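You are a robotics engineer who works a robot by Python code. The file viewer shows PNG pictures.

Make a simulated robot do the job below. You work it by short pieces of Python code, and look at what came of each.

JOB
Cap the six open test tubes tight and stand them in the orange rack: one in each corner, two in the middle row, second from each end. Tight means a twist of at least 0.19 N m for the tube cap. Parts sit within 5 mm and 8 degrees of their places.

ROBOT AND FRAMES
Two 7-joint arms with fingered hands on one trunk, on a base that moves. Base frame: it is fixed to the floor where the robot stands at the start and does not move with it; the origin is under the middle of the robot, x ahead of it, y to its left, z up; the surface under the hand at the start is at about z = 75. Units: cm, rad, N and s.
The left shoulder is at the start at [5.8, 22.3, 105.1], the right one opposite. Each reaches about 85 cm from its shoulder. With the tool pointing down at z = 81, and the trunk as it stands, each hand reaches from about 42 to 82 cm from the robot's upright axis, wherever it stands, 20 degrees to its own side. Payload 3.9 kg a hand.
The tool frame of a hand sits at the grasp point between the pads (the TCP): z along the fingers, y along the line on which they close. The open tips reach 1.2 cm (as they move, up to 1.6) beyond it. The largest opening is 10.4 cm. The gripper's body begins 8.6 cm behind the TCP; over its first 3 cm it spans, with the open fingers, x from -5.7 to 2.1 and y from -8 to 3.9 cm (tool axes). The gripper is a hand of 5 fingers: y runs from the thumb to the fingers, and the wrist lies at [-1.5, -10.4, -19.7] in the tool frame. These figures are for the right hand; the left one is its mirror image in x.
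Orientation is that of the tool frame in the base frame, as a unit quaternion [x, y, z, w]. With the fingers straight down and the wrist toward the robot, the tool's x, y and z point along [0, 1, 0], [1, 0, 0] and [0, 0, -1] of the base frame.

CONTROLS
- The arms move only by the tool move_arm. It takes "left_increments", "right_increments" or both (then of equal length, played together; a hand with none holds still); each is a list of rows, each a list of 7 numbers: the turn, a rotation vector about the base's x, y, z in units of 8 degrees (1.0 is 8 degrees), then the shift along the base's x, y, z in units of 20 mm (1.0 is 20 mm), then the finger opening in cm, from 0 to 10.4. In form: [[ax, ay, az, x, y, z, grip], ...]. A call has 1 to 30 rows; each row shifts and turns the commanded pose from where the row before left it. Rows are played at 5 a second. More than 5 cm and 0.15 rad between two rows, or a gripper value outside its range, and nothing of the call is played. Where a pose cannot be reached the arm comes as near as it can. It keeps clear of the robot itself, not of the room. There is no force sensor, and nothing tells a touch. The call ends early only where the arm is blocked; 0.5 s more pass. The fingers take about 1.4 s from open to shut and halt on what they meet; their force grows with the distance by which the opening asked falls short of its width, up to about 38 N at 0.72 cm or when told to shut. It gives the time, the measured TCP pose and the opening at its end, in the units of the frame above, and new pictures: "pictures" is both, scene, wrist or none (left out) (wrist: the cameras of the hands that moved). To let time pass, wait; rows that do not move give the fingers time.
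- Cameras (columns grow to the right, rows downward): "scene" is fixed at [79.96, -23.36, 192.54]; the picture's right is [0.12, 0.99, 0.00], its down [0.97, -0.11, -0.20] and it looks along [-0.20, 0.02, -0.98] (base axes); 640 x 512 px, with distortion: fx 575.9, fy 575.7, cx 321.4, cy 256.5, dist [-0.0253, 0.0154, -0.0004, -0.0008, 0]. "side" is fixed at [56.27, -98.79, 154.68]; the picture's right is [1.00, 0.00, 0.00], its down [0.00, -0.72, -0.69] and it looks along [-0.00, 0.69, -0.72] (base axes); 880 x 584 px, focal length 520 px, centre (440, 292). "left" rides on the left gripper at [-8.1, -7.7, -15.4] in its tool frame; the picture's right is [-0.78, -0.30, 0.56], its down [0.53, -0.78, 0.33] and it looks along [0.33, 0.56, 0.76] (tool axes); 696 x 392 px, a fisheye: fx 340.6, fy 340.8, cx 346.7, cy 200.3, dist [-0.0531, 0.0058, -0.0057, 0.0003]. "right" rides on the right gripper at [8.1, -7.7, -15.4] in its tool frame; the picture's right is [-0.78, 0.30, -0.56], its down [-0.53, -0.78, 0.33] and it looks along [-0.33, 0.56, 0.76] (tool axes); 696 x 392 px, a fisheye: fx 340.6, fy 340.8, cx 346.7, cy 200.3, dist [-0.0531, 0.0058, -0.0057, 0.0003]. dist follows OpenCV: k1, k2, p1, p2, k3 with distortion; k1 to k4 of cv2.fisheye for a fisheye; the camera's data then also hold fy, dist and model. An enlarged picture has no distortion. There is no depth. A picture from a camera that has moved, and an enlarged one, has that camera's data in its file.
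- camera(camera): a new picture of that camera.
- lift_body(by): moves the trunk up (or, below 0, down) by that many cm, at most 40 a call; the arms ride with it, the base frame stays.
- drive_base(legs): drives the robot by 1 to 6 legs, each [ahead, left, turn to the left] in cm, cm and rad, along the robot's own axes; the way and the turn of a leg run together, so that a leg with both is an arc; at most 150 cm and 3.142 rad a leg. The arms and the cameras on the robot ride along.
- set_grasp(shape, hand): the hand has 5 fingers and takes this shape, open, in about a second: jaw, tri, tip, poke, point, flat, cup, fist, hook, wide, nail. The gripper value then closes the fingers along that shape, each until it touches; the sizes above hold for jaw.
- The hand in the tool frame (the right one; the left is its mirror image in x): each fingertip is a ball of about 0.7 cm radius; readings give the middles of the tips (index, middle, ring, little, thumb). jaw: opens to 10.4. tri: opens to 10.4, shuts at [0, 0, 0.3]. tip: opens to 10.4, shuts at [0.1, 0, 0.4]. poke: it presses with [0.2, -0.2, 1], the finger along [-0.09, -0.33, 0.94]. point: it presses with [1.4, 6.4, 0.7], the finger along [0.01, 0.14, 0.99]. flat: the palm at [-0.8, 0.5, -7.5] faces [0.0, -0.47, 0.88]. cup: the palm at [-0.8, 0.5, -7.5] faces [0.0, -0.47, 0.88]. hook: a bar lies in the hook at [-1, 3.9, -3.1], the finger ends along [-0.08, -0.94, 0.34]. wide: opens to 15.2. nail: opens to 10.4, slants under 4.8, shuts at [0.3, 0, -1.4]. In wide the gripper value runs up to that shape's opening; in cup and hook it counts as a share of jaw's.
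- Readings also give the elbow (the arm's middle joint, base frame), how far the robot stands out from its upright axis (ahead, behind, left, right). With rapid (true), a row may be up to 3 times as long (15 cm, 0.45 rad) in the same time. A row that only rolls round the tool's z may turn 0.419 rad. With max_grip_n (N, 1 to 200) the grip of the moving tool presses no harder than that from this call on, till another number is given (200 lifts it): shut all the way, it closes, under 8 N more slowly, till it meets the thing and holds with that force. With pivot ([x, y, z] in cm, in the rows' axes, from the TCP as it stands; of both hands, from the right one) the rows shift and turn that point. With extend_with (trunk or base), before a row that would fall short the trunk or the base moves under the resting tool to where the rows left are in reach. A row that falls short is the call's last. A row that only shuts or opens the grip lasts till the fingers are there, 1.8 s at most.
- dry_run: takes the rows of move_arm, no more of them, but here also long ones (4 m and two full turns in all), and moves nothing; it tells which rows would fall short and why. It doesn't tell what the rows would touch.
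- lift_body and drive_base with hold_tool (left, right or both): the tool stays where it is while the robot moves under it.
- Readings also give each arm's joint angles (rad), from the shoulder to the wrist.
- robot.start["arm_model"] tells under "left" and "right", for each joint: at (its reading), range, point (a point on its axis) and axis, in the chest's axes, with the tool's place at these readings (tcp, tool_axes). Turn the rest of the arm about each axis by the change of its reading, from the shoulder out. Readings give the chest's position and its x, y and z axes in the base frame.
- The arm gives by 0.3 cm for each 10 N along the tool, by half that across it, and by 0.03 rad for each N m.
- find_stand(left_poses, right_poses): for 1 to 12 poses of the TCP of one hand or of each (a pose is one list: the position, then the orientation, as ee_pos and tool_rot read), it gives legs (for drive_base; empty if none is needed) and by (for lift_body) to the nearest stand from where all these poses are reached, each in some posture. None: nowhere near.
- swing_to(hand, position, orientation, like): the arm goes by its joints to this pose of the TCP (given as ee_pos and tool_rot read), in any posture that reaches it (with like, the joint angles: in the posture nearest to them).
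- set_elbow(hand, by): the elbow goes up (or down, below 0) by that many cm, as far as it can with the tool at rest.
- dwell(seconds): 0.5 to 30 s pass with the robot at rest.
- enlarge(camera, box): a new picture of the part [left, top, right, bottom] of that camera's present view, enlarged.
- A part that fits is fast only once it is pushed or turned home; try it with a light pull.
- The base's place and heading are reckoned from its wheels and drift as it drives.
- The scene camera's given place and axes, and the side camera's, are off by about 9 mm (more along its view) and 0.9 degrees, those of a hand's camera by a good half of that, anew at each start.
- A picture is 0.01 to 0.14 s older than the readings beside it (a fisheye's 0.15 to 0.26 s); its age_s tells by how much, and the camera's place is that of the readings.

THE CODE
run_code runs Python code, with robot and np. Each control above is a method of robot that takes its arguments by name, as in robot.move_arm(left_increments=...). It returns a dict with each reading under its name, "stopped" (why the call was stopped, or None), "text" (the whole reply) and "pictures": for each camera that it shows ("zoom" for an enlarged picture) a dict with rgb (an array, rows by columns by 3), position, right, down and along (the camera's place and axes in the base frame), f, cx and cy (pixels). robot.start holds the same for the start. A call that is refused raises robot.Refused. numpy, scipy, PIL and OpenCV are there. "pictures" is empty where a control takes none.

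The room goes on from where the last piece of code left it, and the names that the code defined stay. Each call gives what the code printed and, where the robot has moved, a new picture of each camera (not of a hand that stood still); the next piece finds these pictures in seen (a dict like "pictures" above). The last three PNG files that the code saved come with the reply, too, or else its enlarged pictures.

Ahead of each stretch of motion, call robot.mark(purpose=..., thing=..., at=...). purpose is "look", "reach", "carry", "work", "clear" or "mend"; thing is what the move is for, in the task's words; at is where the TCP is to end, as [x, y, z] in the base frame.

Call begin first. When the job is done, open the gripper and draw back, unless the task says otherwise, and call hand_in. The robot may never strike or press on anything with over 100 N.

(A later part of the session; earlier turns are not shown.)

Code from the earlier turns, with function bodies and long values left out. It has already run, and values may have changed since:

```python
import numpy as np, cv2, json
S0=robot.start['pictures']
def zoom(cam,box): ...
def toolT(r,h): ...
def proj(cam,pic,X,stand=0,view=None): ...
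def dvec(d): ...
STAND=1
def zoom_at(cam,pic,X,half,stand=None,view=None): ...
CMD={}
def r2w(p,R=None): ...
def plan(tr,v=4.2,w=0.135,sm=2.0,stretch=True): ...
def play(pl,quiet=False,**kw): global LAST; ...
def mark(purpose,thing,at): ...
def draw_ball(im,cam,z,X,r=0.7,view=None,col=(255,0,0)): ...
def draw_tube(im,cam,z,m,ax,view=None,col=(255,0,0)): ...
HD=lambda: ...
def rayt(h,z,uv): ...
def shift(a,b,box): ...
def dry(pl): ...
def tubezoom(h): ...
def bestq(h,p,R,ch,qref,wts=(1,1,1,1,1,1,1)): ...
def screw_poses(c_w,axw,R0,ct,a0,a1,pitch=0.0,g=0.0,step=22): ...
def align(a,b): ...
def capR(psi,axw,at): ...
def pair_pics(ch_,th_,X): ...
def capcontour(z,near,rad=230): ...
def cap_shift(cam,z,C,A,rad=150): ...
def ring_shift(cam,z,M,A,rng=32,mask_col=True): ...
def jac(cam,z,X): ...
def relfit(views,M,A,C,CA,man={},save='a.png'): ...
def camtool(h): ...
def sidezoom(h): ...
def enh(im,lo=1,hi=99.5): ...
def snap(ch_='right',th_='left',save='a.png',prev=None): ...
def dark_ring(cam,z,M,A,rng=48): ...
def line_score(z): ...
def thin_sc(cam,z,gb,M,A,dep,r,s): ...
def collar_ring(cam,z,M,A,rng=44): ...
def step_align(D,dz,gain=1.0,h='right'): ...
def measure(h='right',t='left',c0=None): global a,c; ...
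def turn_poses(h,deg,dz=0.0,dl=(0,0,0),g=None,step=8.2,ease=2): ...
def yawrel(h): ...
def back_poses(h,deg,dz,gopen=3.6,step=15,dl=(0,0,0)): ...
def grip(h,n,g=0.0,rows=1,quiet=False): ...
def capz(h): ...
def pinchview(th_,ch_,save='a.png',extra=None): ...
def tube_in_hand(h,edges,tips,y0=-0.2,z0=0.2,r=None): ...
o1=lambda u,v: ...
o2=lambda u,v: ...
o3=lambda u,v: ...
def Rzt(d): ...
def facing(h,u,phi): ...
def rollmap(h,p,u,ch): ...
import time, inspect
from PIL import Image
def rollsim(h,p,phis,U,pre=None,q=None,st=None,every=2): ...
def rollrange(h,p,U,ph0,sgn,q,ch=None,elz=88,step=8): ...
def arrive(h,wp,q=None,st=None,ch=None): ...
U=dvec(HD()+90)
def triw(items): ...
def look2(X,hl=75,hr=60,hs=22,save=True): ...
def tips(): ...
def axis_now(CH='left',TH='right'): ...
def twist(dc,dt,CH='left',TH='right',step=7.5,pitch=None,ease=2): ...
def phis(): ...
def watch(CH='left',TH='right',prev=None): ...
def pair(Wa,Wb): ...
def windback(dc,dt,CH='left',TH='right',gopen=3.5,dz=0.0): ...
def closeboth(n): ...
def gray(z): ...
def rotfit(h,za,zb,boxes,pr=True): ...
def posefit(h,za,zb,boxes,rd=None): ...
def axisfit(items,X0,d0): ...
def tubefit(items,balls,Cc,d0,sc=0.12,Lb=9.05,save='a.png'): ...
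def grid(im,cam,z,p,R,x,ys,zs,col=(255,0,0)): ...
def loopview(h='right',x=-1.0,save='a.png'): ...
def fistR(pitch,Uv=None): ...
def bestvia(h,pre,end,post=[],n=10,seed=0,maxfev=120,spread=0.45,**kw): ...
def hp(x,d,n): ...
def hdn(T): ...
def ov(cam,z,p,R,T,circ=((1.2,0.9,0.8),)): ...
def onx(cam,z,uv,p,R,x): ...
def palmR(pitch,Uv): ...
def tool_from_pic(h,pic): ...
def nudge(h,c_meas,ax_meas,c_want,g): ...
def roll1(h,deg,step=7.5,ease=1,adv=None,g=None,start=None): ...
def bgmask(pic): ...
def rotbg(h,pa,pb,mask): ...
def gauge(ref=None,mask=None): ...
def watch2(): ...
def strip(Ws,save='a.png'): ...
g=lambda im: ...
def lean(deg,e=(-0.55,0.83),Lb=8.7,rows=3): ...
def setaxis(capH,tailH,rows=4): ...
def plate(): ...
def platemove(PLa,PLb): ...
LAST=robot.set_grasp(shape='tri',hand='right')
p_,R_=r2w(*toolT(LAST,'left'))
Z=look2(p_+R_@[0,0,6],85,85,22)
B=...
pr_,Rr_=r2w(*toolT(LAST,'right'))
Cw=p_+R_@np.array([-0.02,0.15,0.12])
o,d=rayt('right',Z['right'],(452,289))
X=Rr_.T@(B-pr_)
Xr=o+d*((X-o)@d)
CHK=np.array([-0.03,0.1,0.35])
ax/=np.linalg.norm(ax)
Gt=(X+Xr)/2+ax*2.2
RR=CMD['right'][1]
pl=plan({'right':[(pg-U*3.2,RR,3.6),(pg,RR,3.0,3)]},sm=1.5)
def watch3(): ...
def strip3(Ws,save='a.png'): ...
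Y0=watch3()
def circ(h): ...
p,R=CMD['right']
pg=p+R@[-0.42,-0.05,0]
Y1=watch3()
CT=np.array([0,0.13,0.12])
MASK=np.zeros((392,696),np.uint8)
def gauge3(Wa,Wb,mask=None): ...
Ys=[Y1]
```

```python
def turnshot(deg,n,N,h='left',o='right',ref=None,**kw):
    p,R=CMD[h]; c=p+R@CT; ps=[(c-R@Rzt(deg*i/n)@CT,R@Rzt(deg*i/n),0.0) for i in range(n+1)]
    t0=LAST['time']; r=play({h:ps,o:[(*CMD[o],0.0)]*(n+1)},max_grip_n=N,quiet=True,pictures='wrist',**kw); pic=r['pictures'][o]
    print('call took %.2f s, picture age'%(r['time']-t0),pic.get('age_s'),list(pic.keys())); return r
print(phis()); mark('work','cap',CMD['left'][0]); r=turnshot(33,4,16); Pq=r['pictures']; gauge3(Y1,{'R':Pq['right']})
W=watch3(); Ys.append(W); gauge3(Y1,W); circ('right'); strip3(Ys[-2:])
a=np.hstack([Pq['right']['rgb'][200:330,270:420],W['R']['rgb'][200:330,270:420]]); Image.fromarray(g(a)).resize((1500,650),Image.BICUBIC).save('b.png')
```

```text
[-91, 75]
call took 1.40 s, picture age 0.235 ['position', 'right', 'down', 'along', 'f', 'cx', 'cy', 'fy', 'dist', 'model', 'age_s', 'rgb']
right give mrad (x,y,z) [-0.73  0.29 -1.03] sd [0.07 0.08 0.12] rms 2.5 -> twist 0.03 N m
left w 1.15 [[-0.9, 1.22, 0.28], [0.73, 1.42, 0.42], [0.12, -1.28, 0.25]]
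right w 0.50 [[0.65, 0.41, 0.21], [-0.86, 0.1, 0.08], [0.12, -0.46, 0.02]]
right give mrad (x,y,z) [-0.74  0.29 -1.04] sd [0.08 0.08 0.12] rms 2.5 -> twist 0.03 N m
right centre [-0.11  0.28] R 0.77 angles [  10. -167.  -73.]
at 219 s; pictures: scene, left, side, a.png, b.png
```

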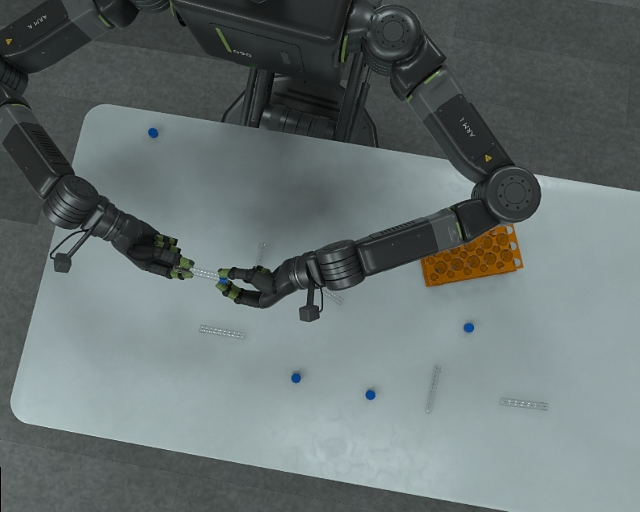

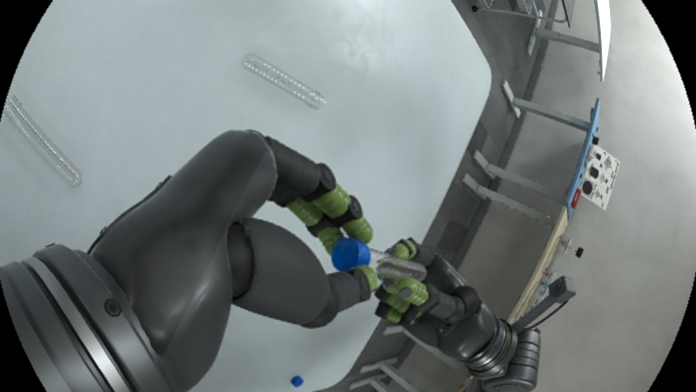

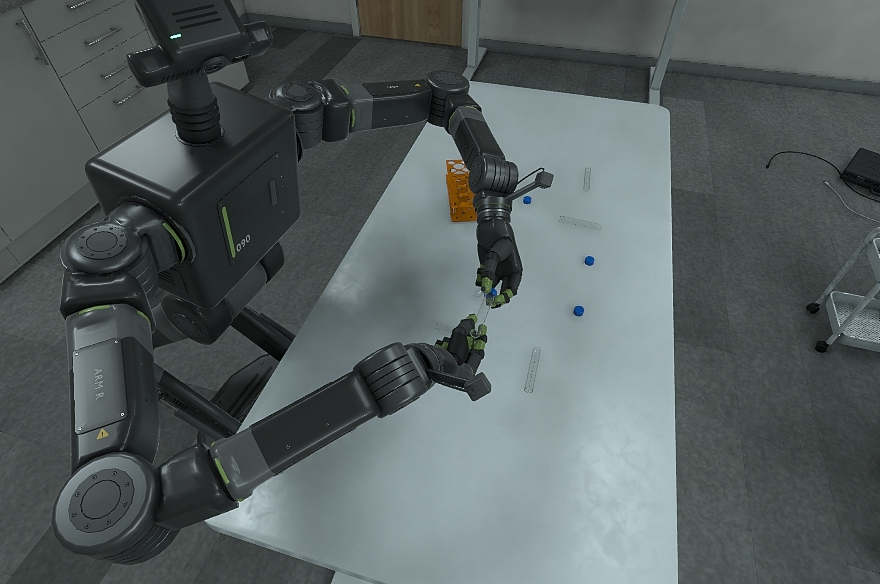

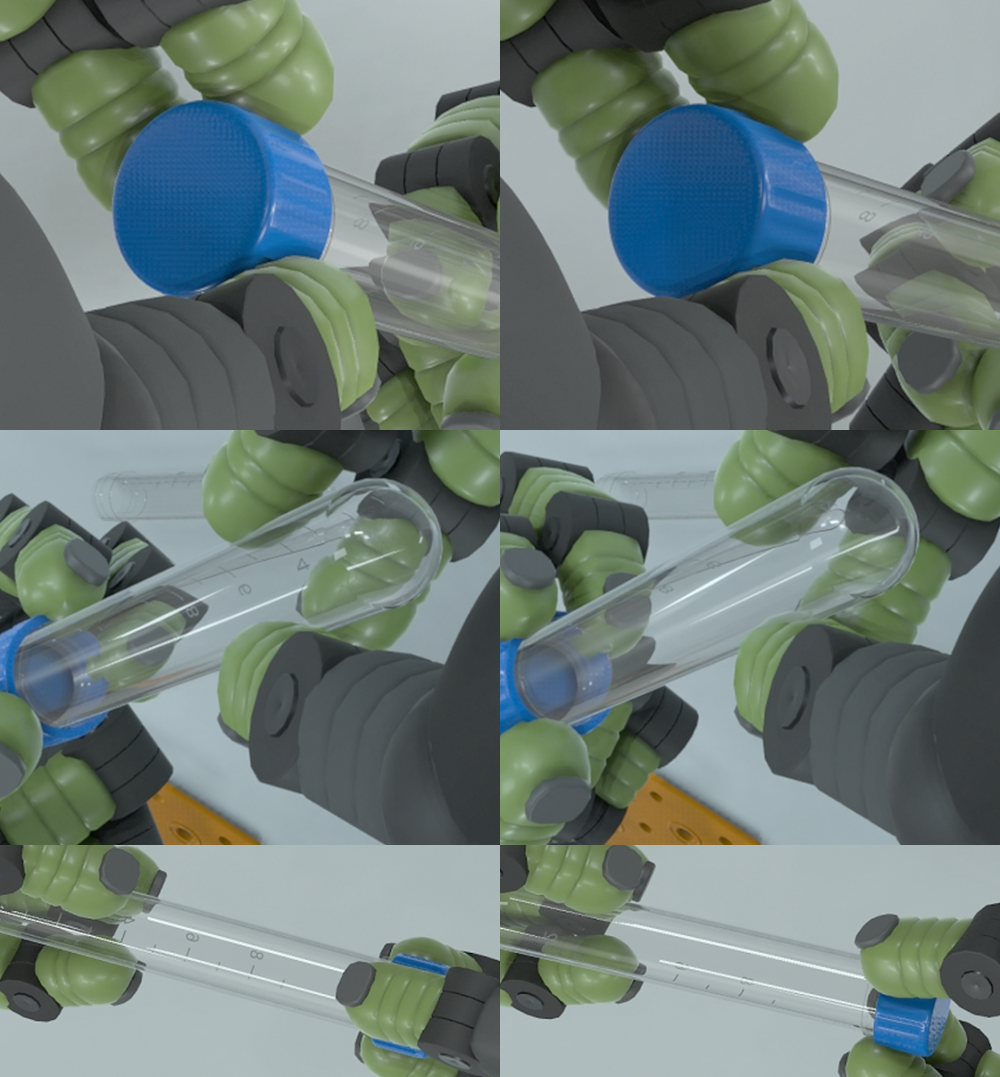

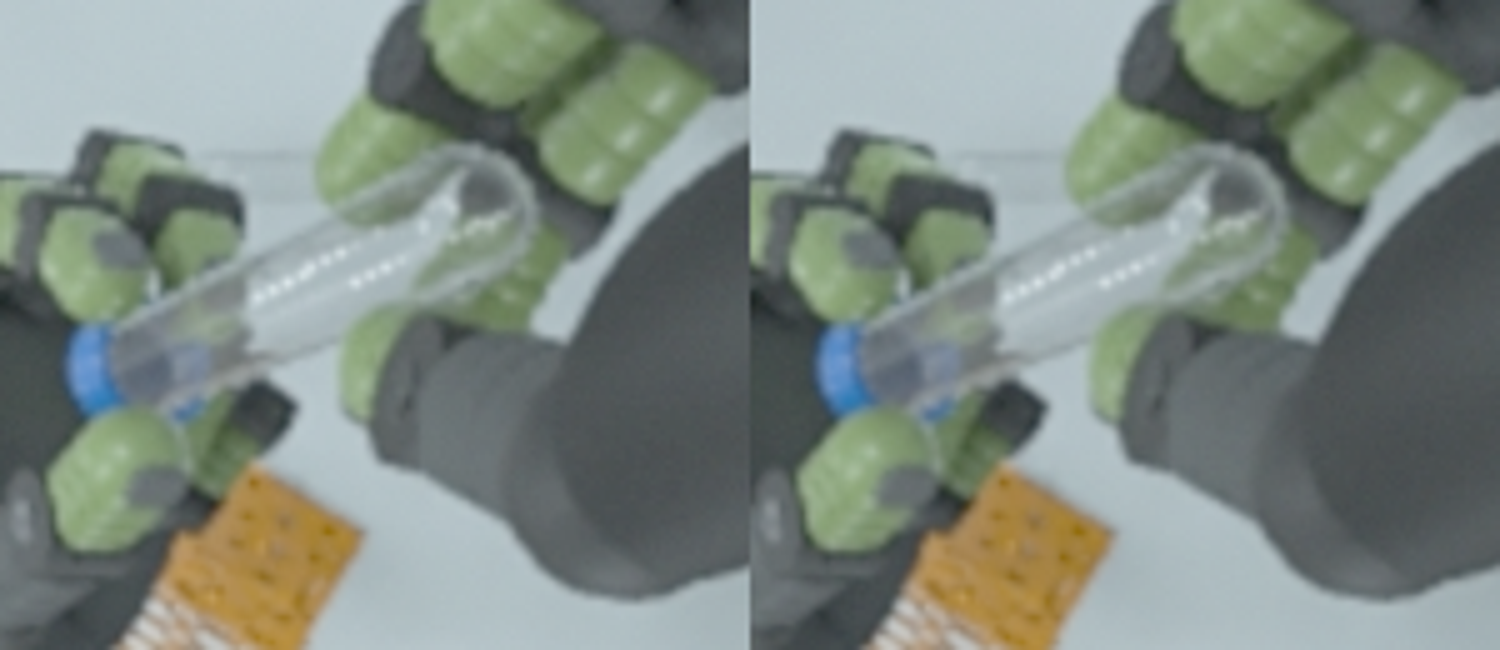

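```python
p_,R_=r2w(*toolT(LAST,'left')); Z=look2(p_+R_@[0,0,5],85,85,22); print(robot.camera(camera='right')['text'][:300])
```

```text
taken
at 219 s; pictures: a.png, b.png
```

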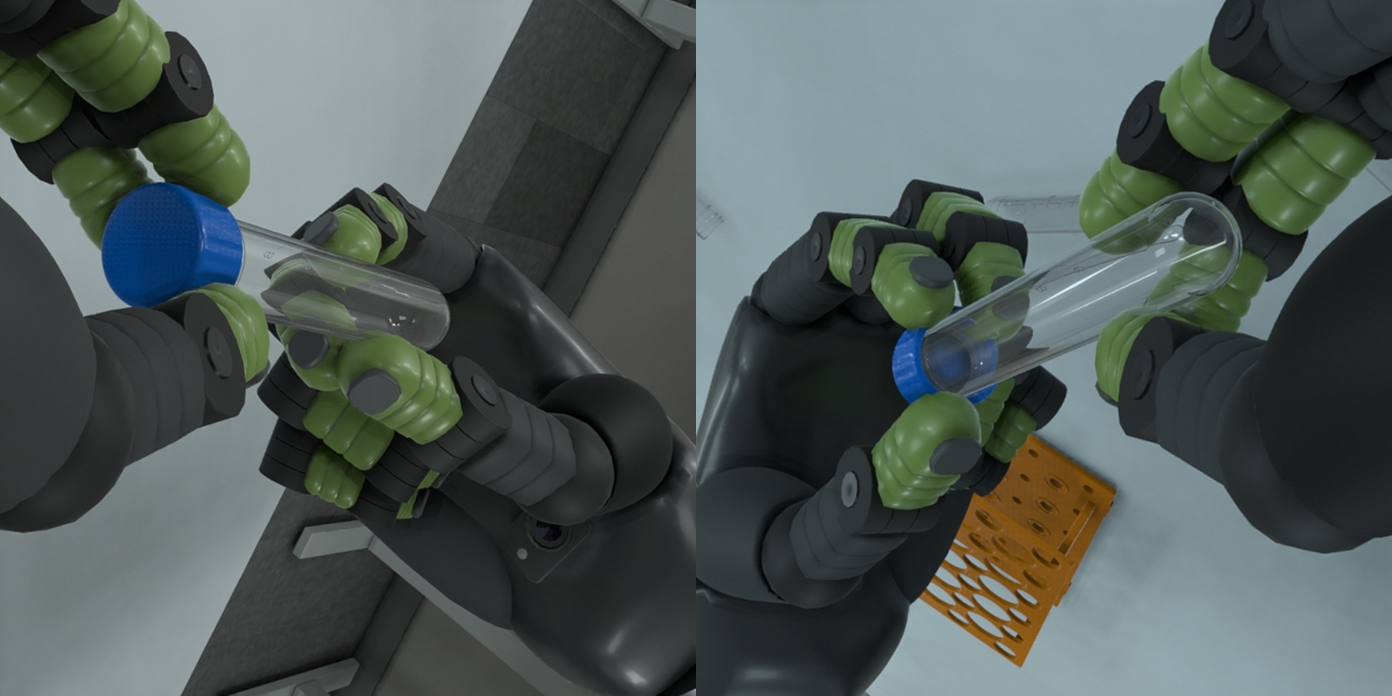

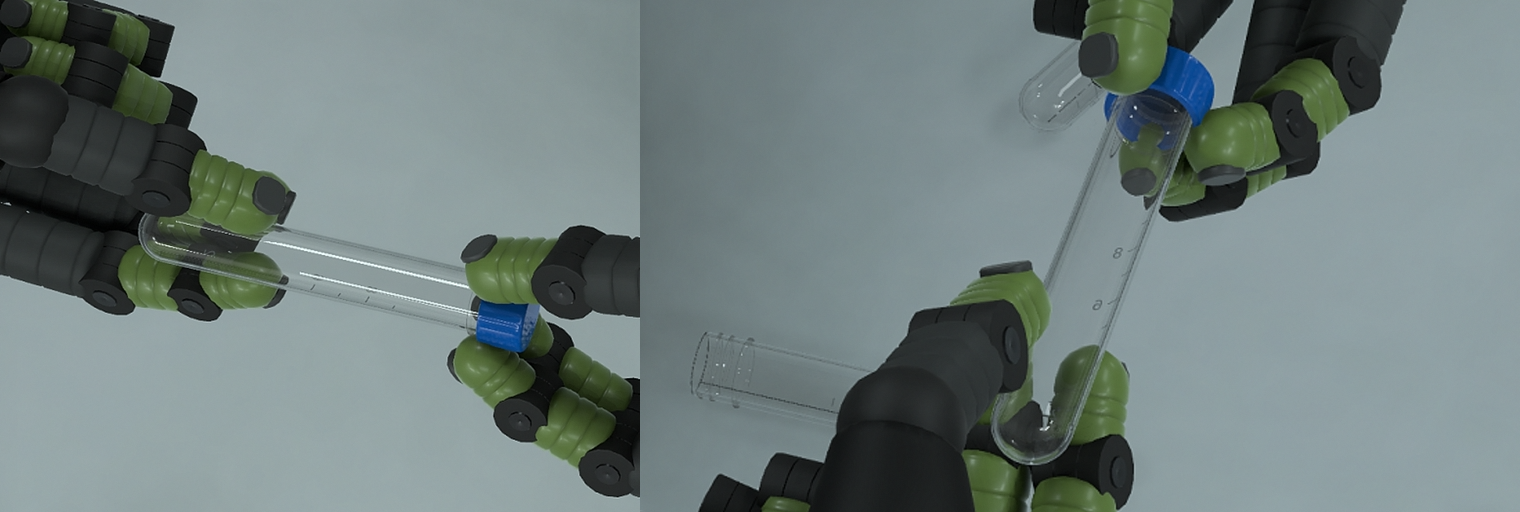

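```python
pr_,Rr_=r2w(*toolT(LAST,'right')); ims=[]
for cam in('left','right','scene','side'):
    z=Z[cam]; im=z['rgb'].copy(); print(cam,z.get('age_s'))
    for T in np.array(LAST['right_fingertips'])[[0,1,4]]: draw_ball(im,cam,z,pr_+Rr_@T)
    ims.append(im)
Image.fromarray(np.hstack(ims[:2])).save('a.png'); Image.fromarray(np.hstack([ims[2],ims[3][36:548]])).save('b.png')
print(LAST['text'])
```

```text
left 0.173
right 0.235
scene 0.078
side 0.09
time: 218.8
left_ee_pos: [63.57, -39.74, 92.01]
left_tool_rot: [-0.324, -0.628, 0.705, -0.059]
left_grip_width: 1.15
left_shape: tri
left_fingertips: [[-0.9, 1.22, 0.28], [0.73, 1.42, 0.42], [2.49, -0.36, -6.58], [3.7, -0.62, -7.02], [0.12, -1.28, 0.25]]
left_joint angles: [1.487, 0.965, -1.419, 1.934, 1.787, -0.576, 2.044]
left_elbow: [56.3, 9.98, 100.44]
right_ee_pos: [60.63, -46.34, 91.59]
right_tool_rot: [0.707, -0.046, 0.226, -0.669]
right_grip_width: 0.5
right_shape: tri
right_fingertips: [[0.65, 0.41, 0.21], [-0.86, 0.1, 0.08], [-2.53, -0.56, -6.5], [-3.72, -0.56, -7.12], [0.12, -0.46, 0.02]]
right_joint angles: [1.485, 0.85, -1.351, 1.834, 1.897, -0.798, 2.215]
right_elbow: [22.69, -77.46, 99.69]
left joints allow a turn about the tool's z of: [6.283, -1.92]
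right joints allow a turn about the tool's z of: [1.745, -6.283]
trunk travel left (down, up): [-17.5, 21.6]
robot x, y, heading: [14.01, -24.14, -0.391]
stands out: [55.5, 42.3, 55.1, 52.8]
chest position: [16.0, -25.27, 105.72]
chest axes: [[0.9098, -0.3797, -0.168], [0.3851, 0.9229, -0.0001], [0.155, -0.0646, 0.9858]]
at 219 s; pictures: a.png, b.png
```

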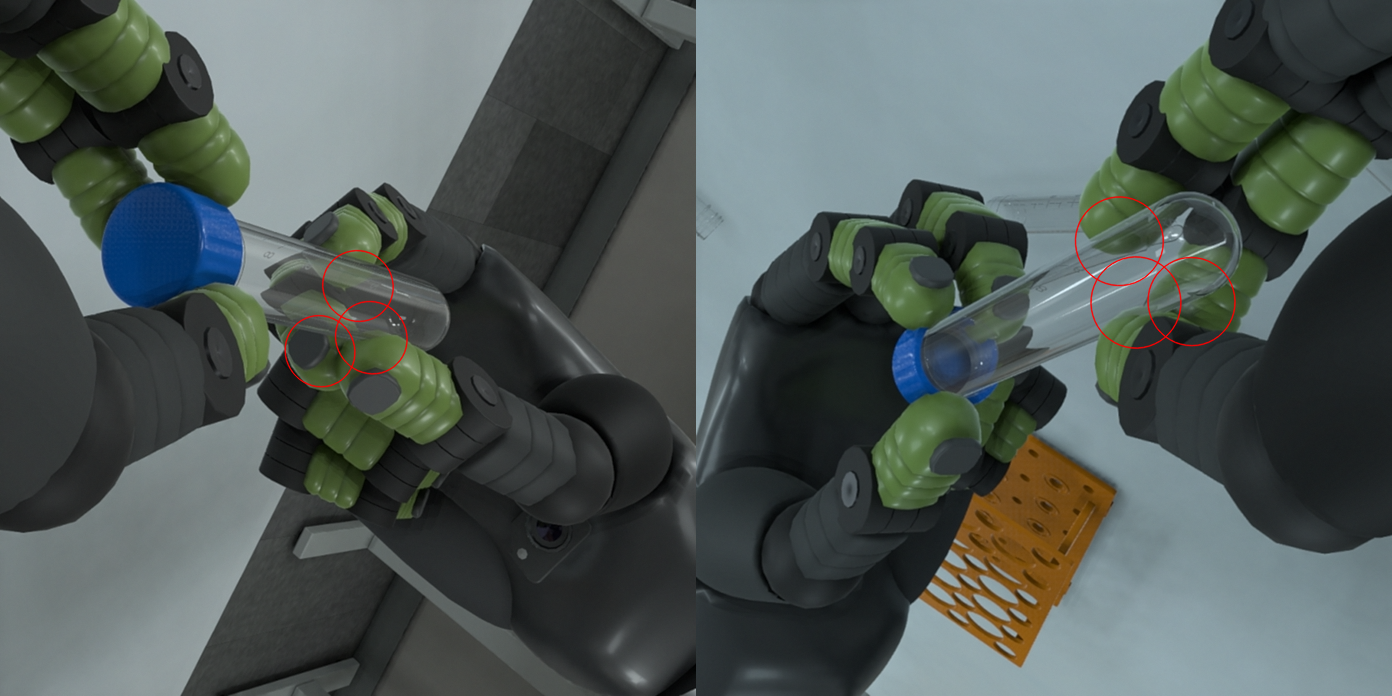

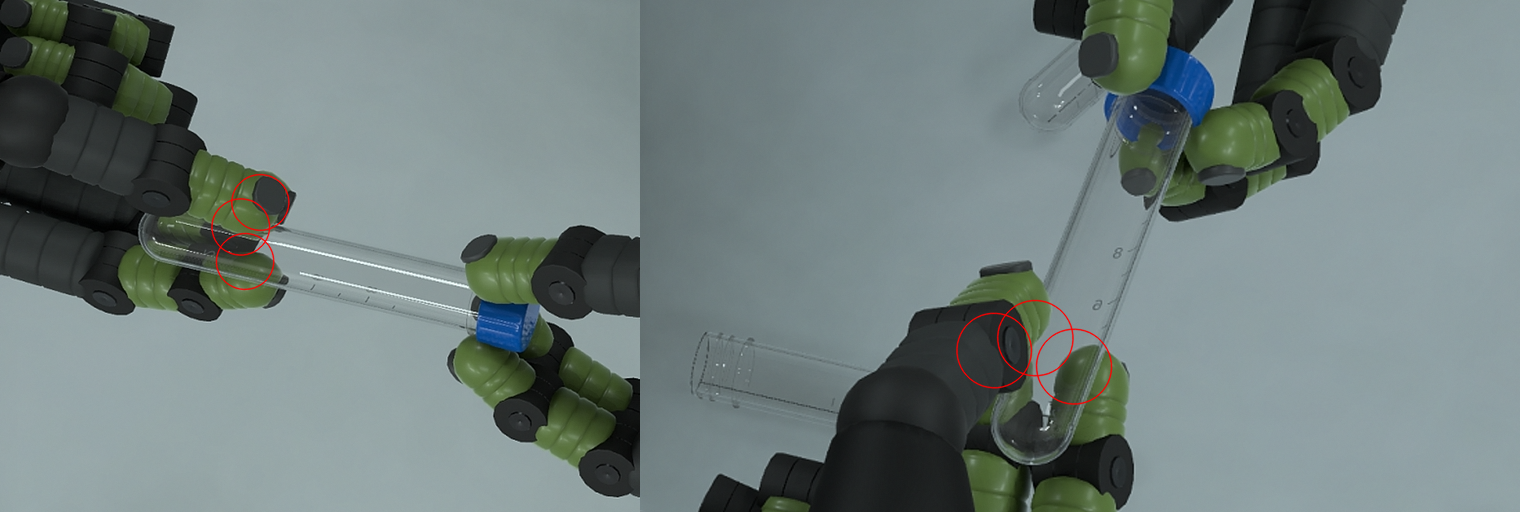

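```python
pL,RL=CMD['left']; cC=pL+RL@CT; RL2=facing('left',U,-100); pR,RR=CMD['right']; pRb=pR-U*4.6+RR[:,0]*0.3
pl=plan({'left':[(pL,RL,0,3.5),(cC-RL2@CT,RL2,0,4)],'right':[(pR-U*2.0,None,3.6,2),(pRb,RR,3.8,3)]},sm=1.5,stretch=False)
mark('mend','tube',pRb); r=play(pl,max_grip_n=14); tips()
p_,R_=r2w(*toolT(LAST,'left')); Z=look2(p_+R_@[0,0,6],85,85,22)
```

```text
left t=221.6 pos [ 63.59 -40.01  91.83] err [-0.06  0.1  -0.21] rot err [0. 0. 0.] grip 1.30
right t=221.6 pos [ 59.11 -50.73  91.83] err [-0.09 -0.08 -0.01] rot err [-0.  0.  0.] grip 3.69
left w 1.30 [[-0.9, 1.22, 0.28], [0.85, 1.41, 0.31], [-0.02, -1.33, 0.36]]
right w 3.69 [[0.9, 2.62, 0.4], [-0.93, 2.6, 0.36], [0.01, -2.73, 0.28]]
at 222 s; pictures: scene, right, left, side, a.png, b.png
```

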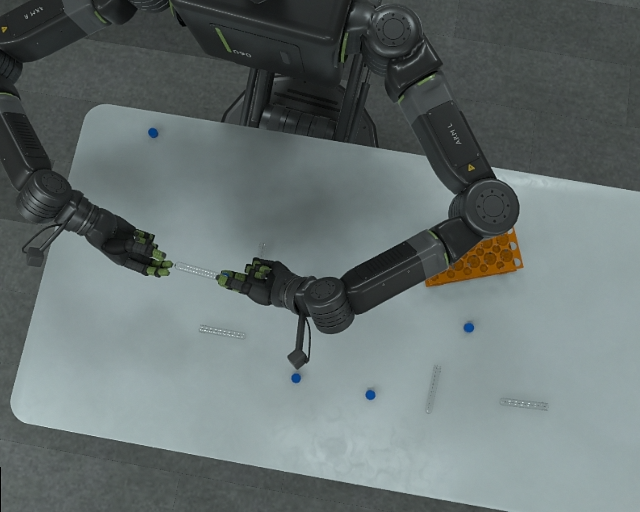

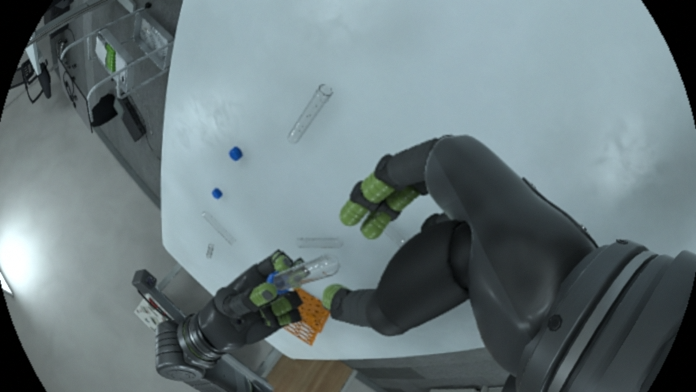

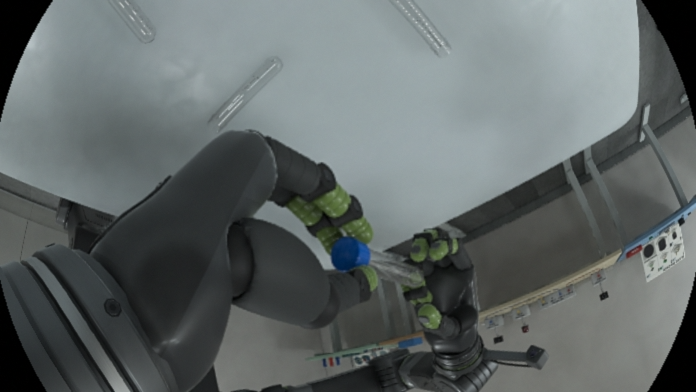

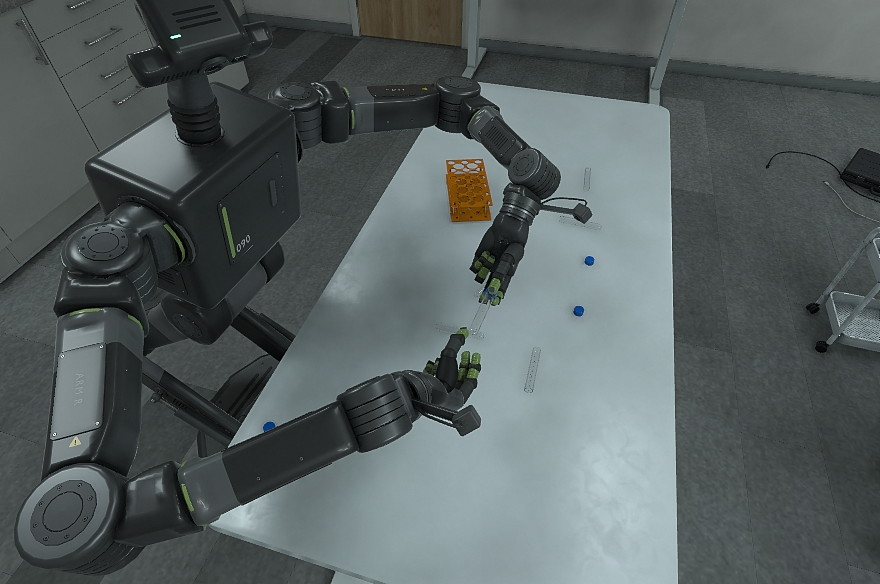

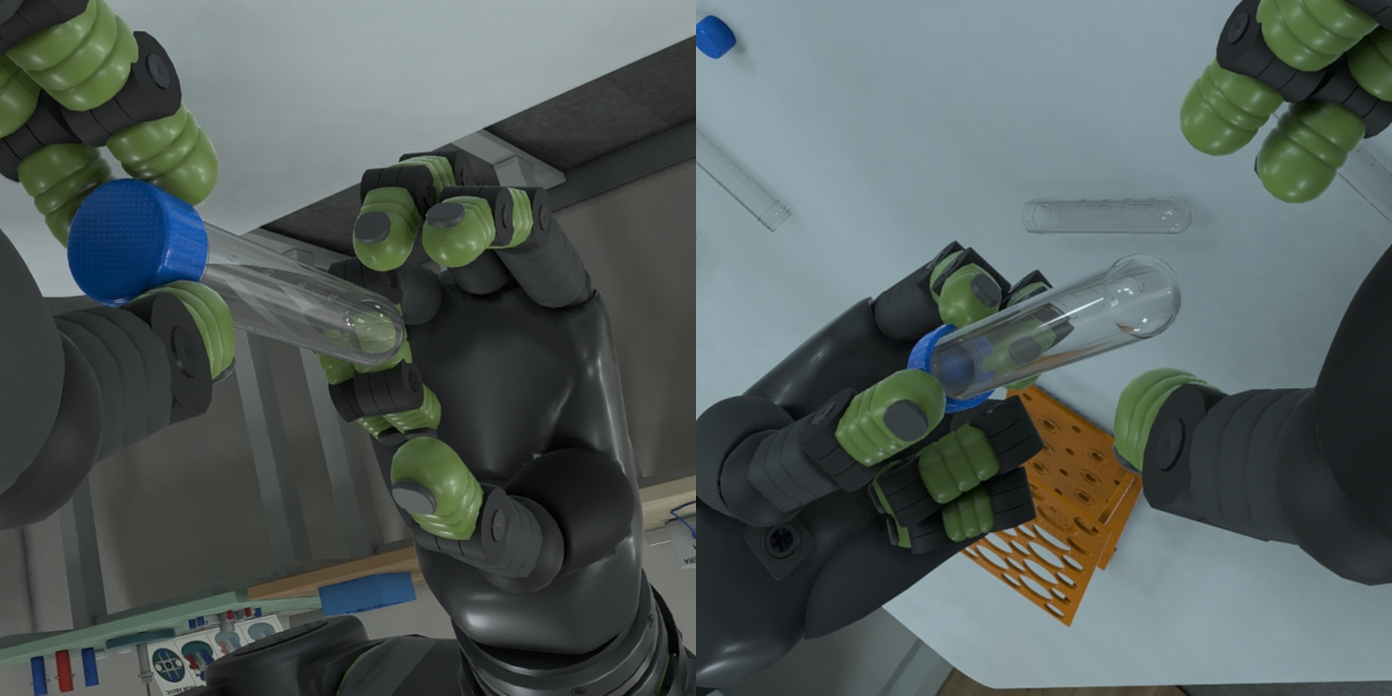

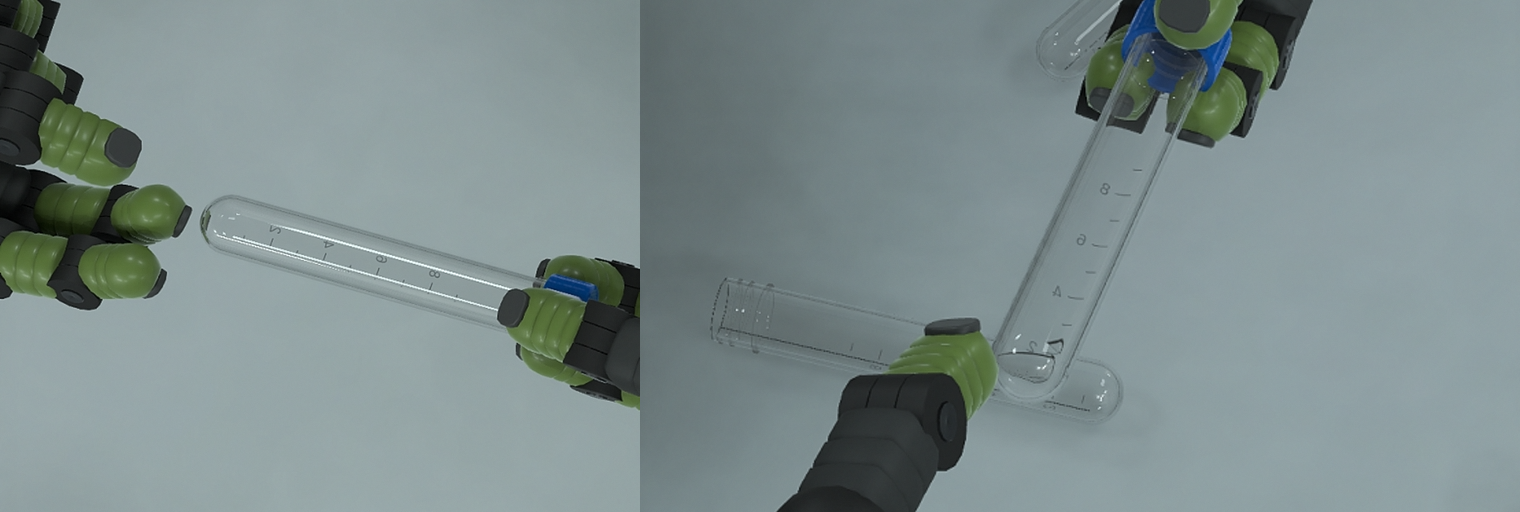

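```python
B=triw([('left',Z['left'],(372,329)),('right',Z['right'],(442,296)),('scene',Z['scene'],(230,223)),('side',Z['side'],(391,401))])
pr_,Rr_=r2w(*toolT(LAST,'right')); Cw=p_+R_@CT; X=Rr_.T@(B-pr_); o,d=rayt('right',Z['right'],(442,296)); Xr=o+d*((X-o)@d); ax=Rr_.T@(Cw-B); ax/=np.linalg.norm(ax); print(X,Xr,ax)
Gt=(X+Xr)/2+ax*2.4; CHK=np.array([0.1,0.05,0.35]); RR=CMD['right'][1]; pg=CMD['right'][0]+RR@(Gt-CHK); print('move',Gt-CHK)
pl=plan({'right':[(pg,RR,2.9,4)]},sm=1.5); pl['right'].append((pg,RR,2.9))
mark('reach','tube',pg); r=play(pl,max_grip_n=10)
pr_,Rr_=r2w(*toolT(LAST,'right')); ims=[]; Zc={}
for cam in('scene','right','left'):
    z=zoom_at(cam,S0['scene'] if cam=='scene' else robot.camera(camera=cam)['pictures'][cam],pr_+Rr_@[0,0,0.35],14 if cam=='scene' else 55); Zc[cam]=z; ims.append(z['rgb'][:512,:] if cam=='scene' else z['rgb'][92:604])
Image.fromarray(np.hstack(ims)).save('a.png')
```

```text
tri [ 60.44 -47.93  91.8 ] resid [0.09, 0.08, 0.1, 0.08]
[-0.05  0.01  2.96] [-0.12  0.    2.94] [0.01 0.01 1.  ]
move [-0.17 -0.02  5.  ]
right t=223.3 pos [ 60.92 -46.06  91.68] err [-0.03 -0.1  -0.13] rot err [-0.  0.  0.] grip 2.72
at 223 s; pictures: scene, right, side
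```

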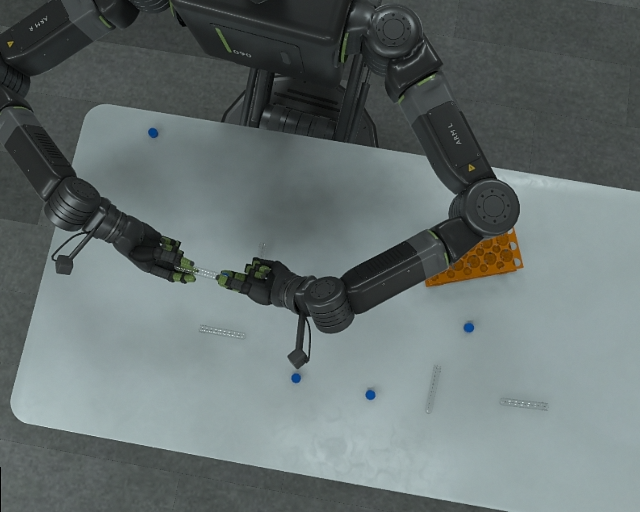

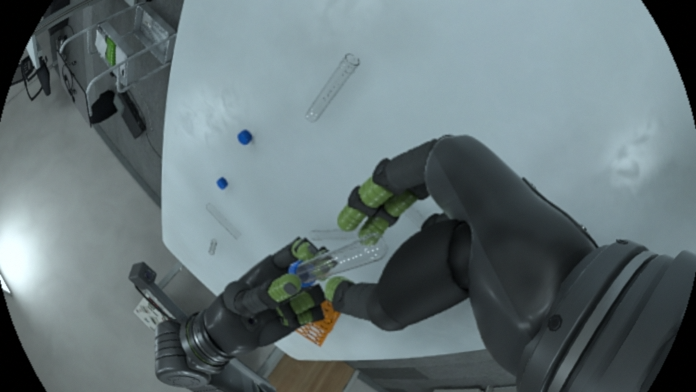

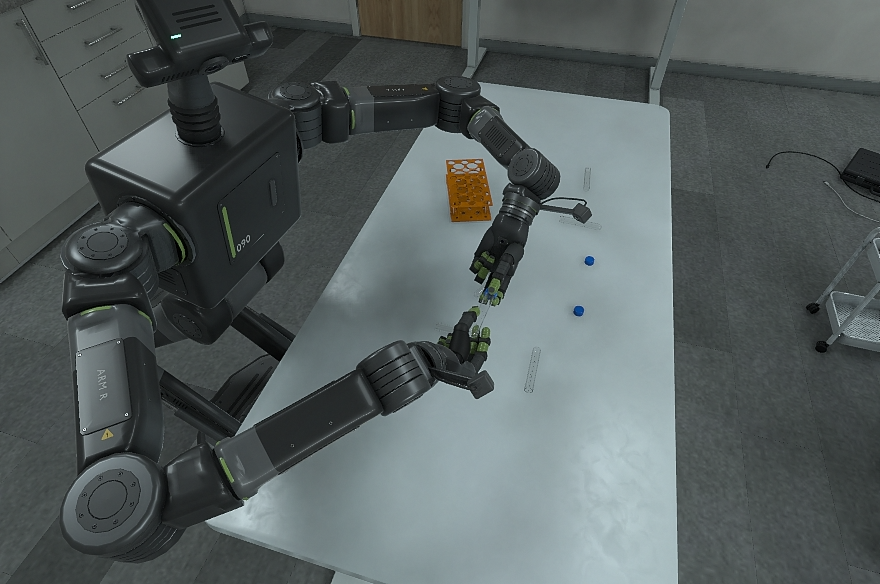

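```python
ims=[]
for cam in('scene','right','left'):
    z=Zc[cam]; im=z['rgb'].copy(); draw_tube(im,cam,z,pr_+Rr_@[0.0,0.05,6.5],Rr_[:,2])
    for T in np.array(LAST['right_fingertips'])[[0,1,4]]: draw_ball(im,cam,z,pr_+Rr_@T,col=(255,255,0))
    ims.append(im[:512,64:576] if cam=='scene' else im[92:604,92:604])
Image.fromarray(np.hstack(ims)).save('a.png')
```

```text
at 223 s; pictures: a.png
```

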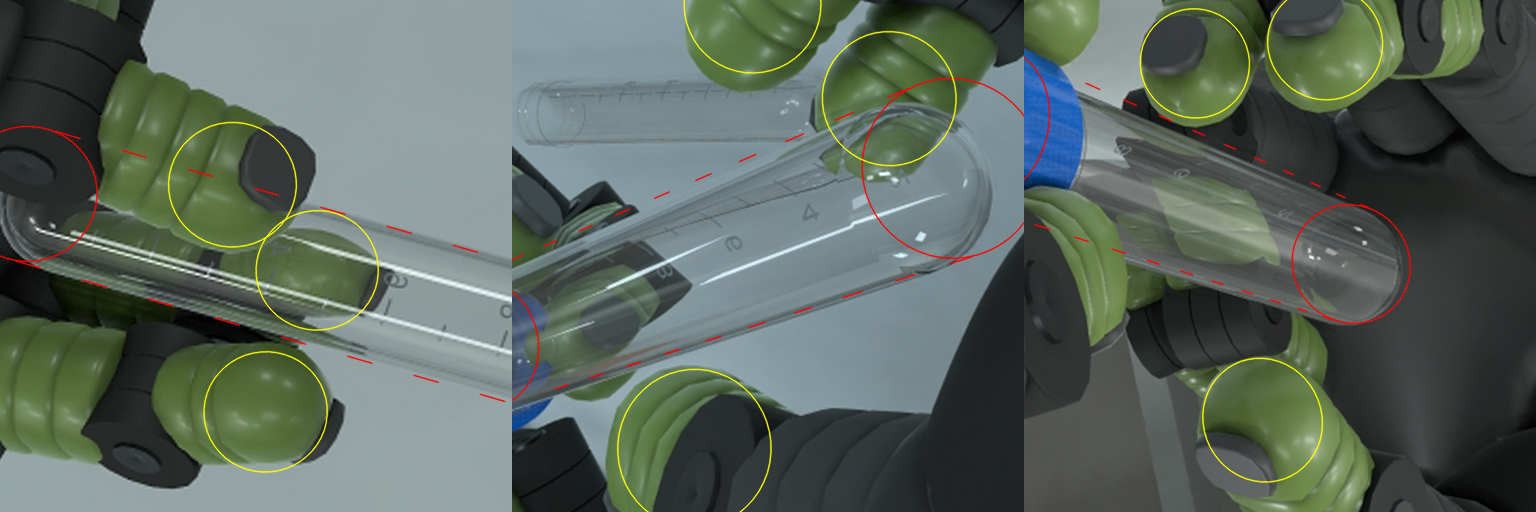

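```python
mark('reach','tube',CMD['right'][0]); r=grip('right',10,rows=2); circ('right')
RD0=LAST; pr_,Rr_=r2w(*toolT(RD0,'right')); XP=pr_+Rr_@np.array([0,-6.5,-8.5])
def plate(): return [zoom_at('scene',S0['scene'],XP,25),zoom_at('side',S0['side'],XP,25)]
def platemove(PLa,PLb):
    J=[];b=[]
    for cam,za,zb in zip(('scene','side'),PLa,PLb):
        u=proj(cam,za,XP,STAND)[0].astype(int); s,q=shift2(za,zb,[u[0]-90,u[1]-90,u[0]+90,u[1]+90]); J.append(jac(cam,za,XP)); b.append(s); print(cam,s,q)
    J=np.vstack(J); b=np.concatenate(b); x=np.linalg.lstsq(J,b,rcond=None)[0]; t=r2w(*toolT(RD0,'right'))[1].T@x
    print('right hand moved (tool x,y,z) cm %.3f %.3f %.3f'%tuple(t),'resid',J@x-b); return t
exec(inspect.getsource(shift).replace('def shift','def shift2').replace('m=25','m=70'))
PL0=plate(); X0=watch3()
p,R=CMD['left']; mark('work','tube',p-R[:,2]*0.8); r=play({'left':[(p-R[:,2]*0.8*t,R,0) for t in(0,0.3,0.65,1)]},max_grip_n=20)
PL1=plate(); X1=watch3(); platemove(PL0,PL1); gauge3(X0,X1); strip3([X0,X1])
```

```text
right t=224.9 pos [ 60.91 -46.07  91.67] err [-0.04 -0.11 -0.14] rot err [-0.  0. -0.] grip 0.88
right centre [ 0.02 -0.  ] R 1.30 angles [ 45. 128. -90.]
left w 1.28 [[-0.9, 1.22, 0.28], [0.78, 1.48, 0.27], [-0.02, -1.33, 0.36]]
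right w 0.88 [[0.94, 0.91, 0.4], [-0.77, 1.02, 0.42], [0.02, -1.3, 0.25]]
left t=226.0 pos [ 63.75 -39.52  91.89] err [-0.2  -0.15 -0.15] rot err [ 0.  0. -0.] grip 1.19
left w 1.19 [[-0.82, 1.22, 0.3], [0.94, 1.39, 0.32], [-0.02, -1.33, 0.36]]
right w 0.59 [[0.76, 0.72, 0.42], [-0.92, 0.97, 0.37], [0.02, -1.3, 0.25]]
scene [13.2  1.8] 0.987
side [-7.9  3.4] 0.876
right hand moved (tool x,y,z) cm -0.181 0.225 0.115 resid [ 0.39 -3.2   2.14  0.63]
right give mrad (x,y,z) [ 1.77 -1.68 -0.09] sd [0.09 0.1  0.14] rms 2.8 -> twist 0.00 N m
at 226 s; pictures: scene, right, left, side, a.png
```

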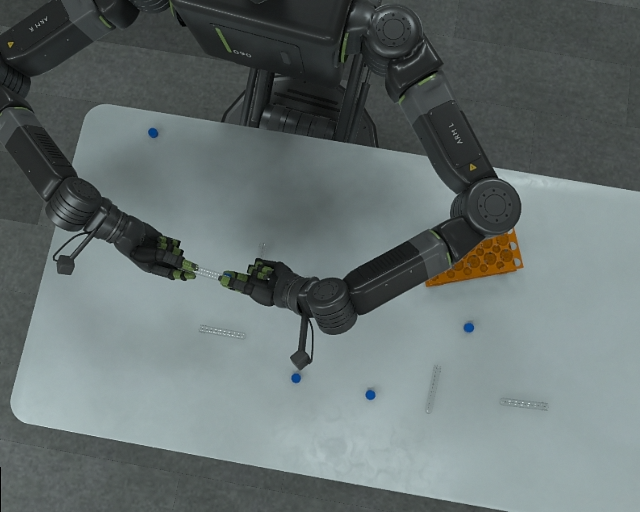

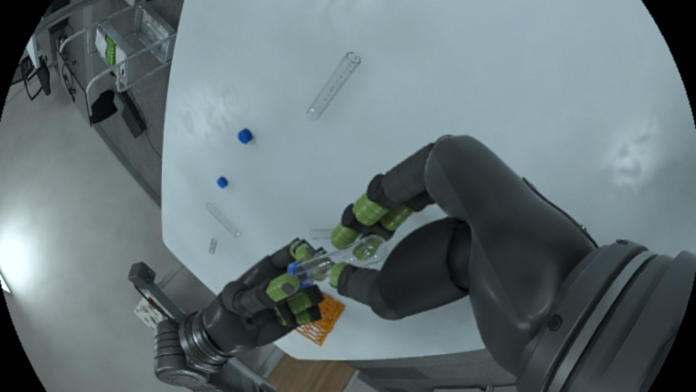

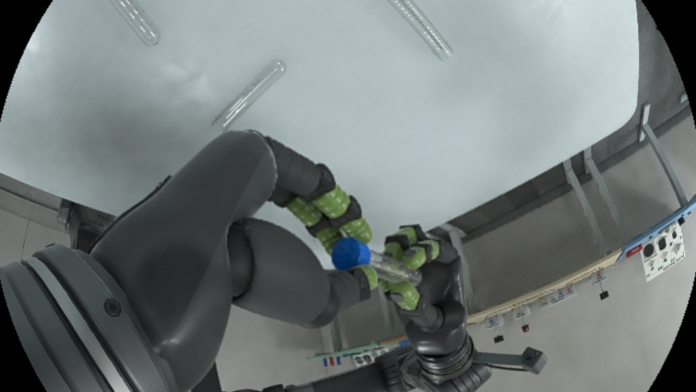

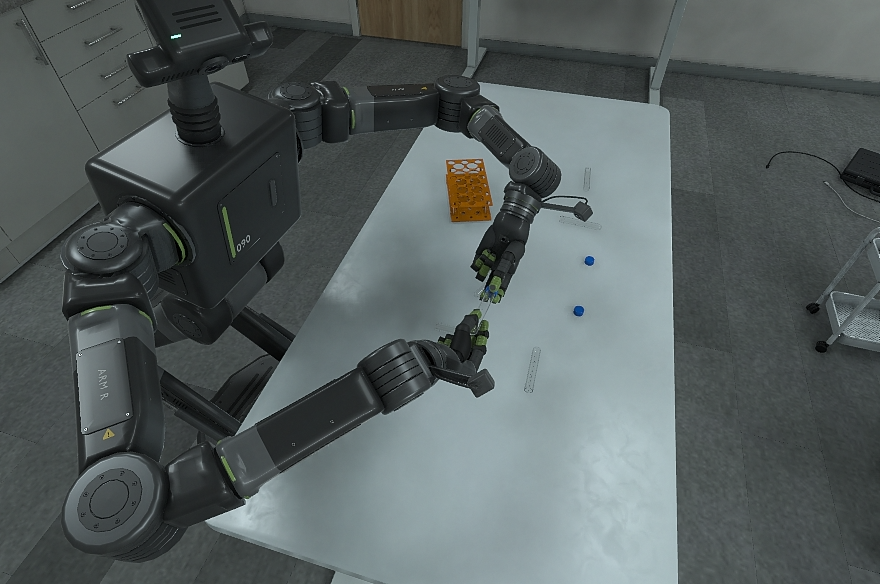

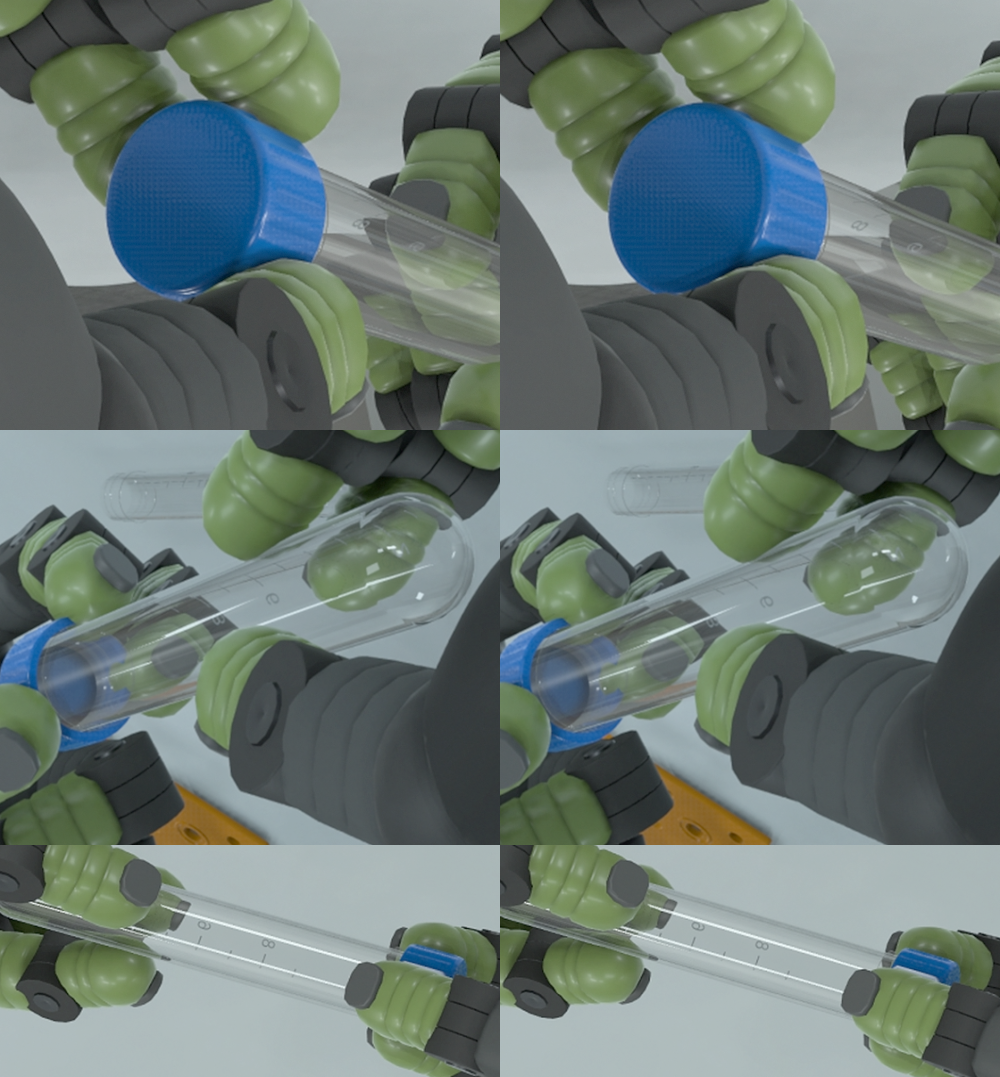

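```python
def alongU(PLa,PLb):
    za,zb=PLa[0],PLb[0]; u=proj('scene',za,XP,STAND)[0].astype(int); s,q=shift2(za,zb,[u[0]-90,u[1]-90,u[0]+90,u[1]+90]); J=jac('scene',za,XP); x=np.linalg.lstsq(J[:,:2],s,rcond=None)[0]
    print('right hand moved along the tube %.3f cm -> %.1f N'%(x@U[:2],x@U[:2]/0.03),'across %.3f'%(x@dvec(HD())[:2]),q)
alongU(PL0,PL1)
p,R=CMD['left']; r=play({'left':[(p-R[:,2]*0.9*t,R,0) for t in(0,0.3,0.65,1)]},max_grip_n=20)
PL2=plate(); X2=watch3(); alongU(PL0,PL2); gauge3(X0,X2); strip3([X0,X1,X2])
```

```text
right hand moved along the tube 0.226 cm -> 7.5 N across -0.033 0.987
left t=226.9 pos [ 64.06 -38.67  91.89] err [-0.24 -0.13 -0.15] rot err [ 0.  0. -0.] grip 1.18
left w 1.18 [[-0.82, 1.22, 0.3], [0.9, 1.39, 0.37], [-0.02, -1.33, 0.36]]
right w 0.64 [[0.75, 0.65, 0.39], [-0.86, 1.15, 0.4], [0.08, -1.2, 0.32]]
right hand moved along the tube 0.300 cm -> 10.0 N across -0.058 0.985
right give mrad (x,y,z) [ 2.61 -2.03 -0.34] sd [0.09 0.1  0.14] rms 2.8 -> twist 0.01 N m
at 227 s; pictures: scene, left, side, a.png
```

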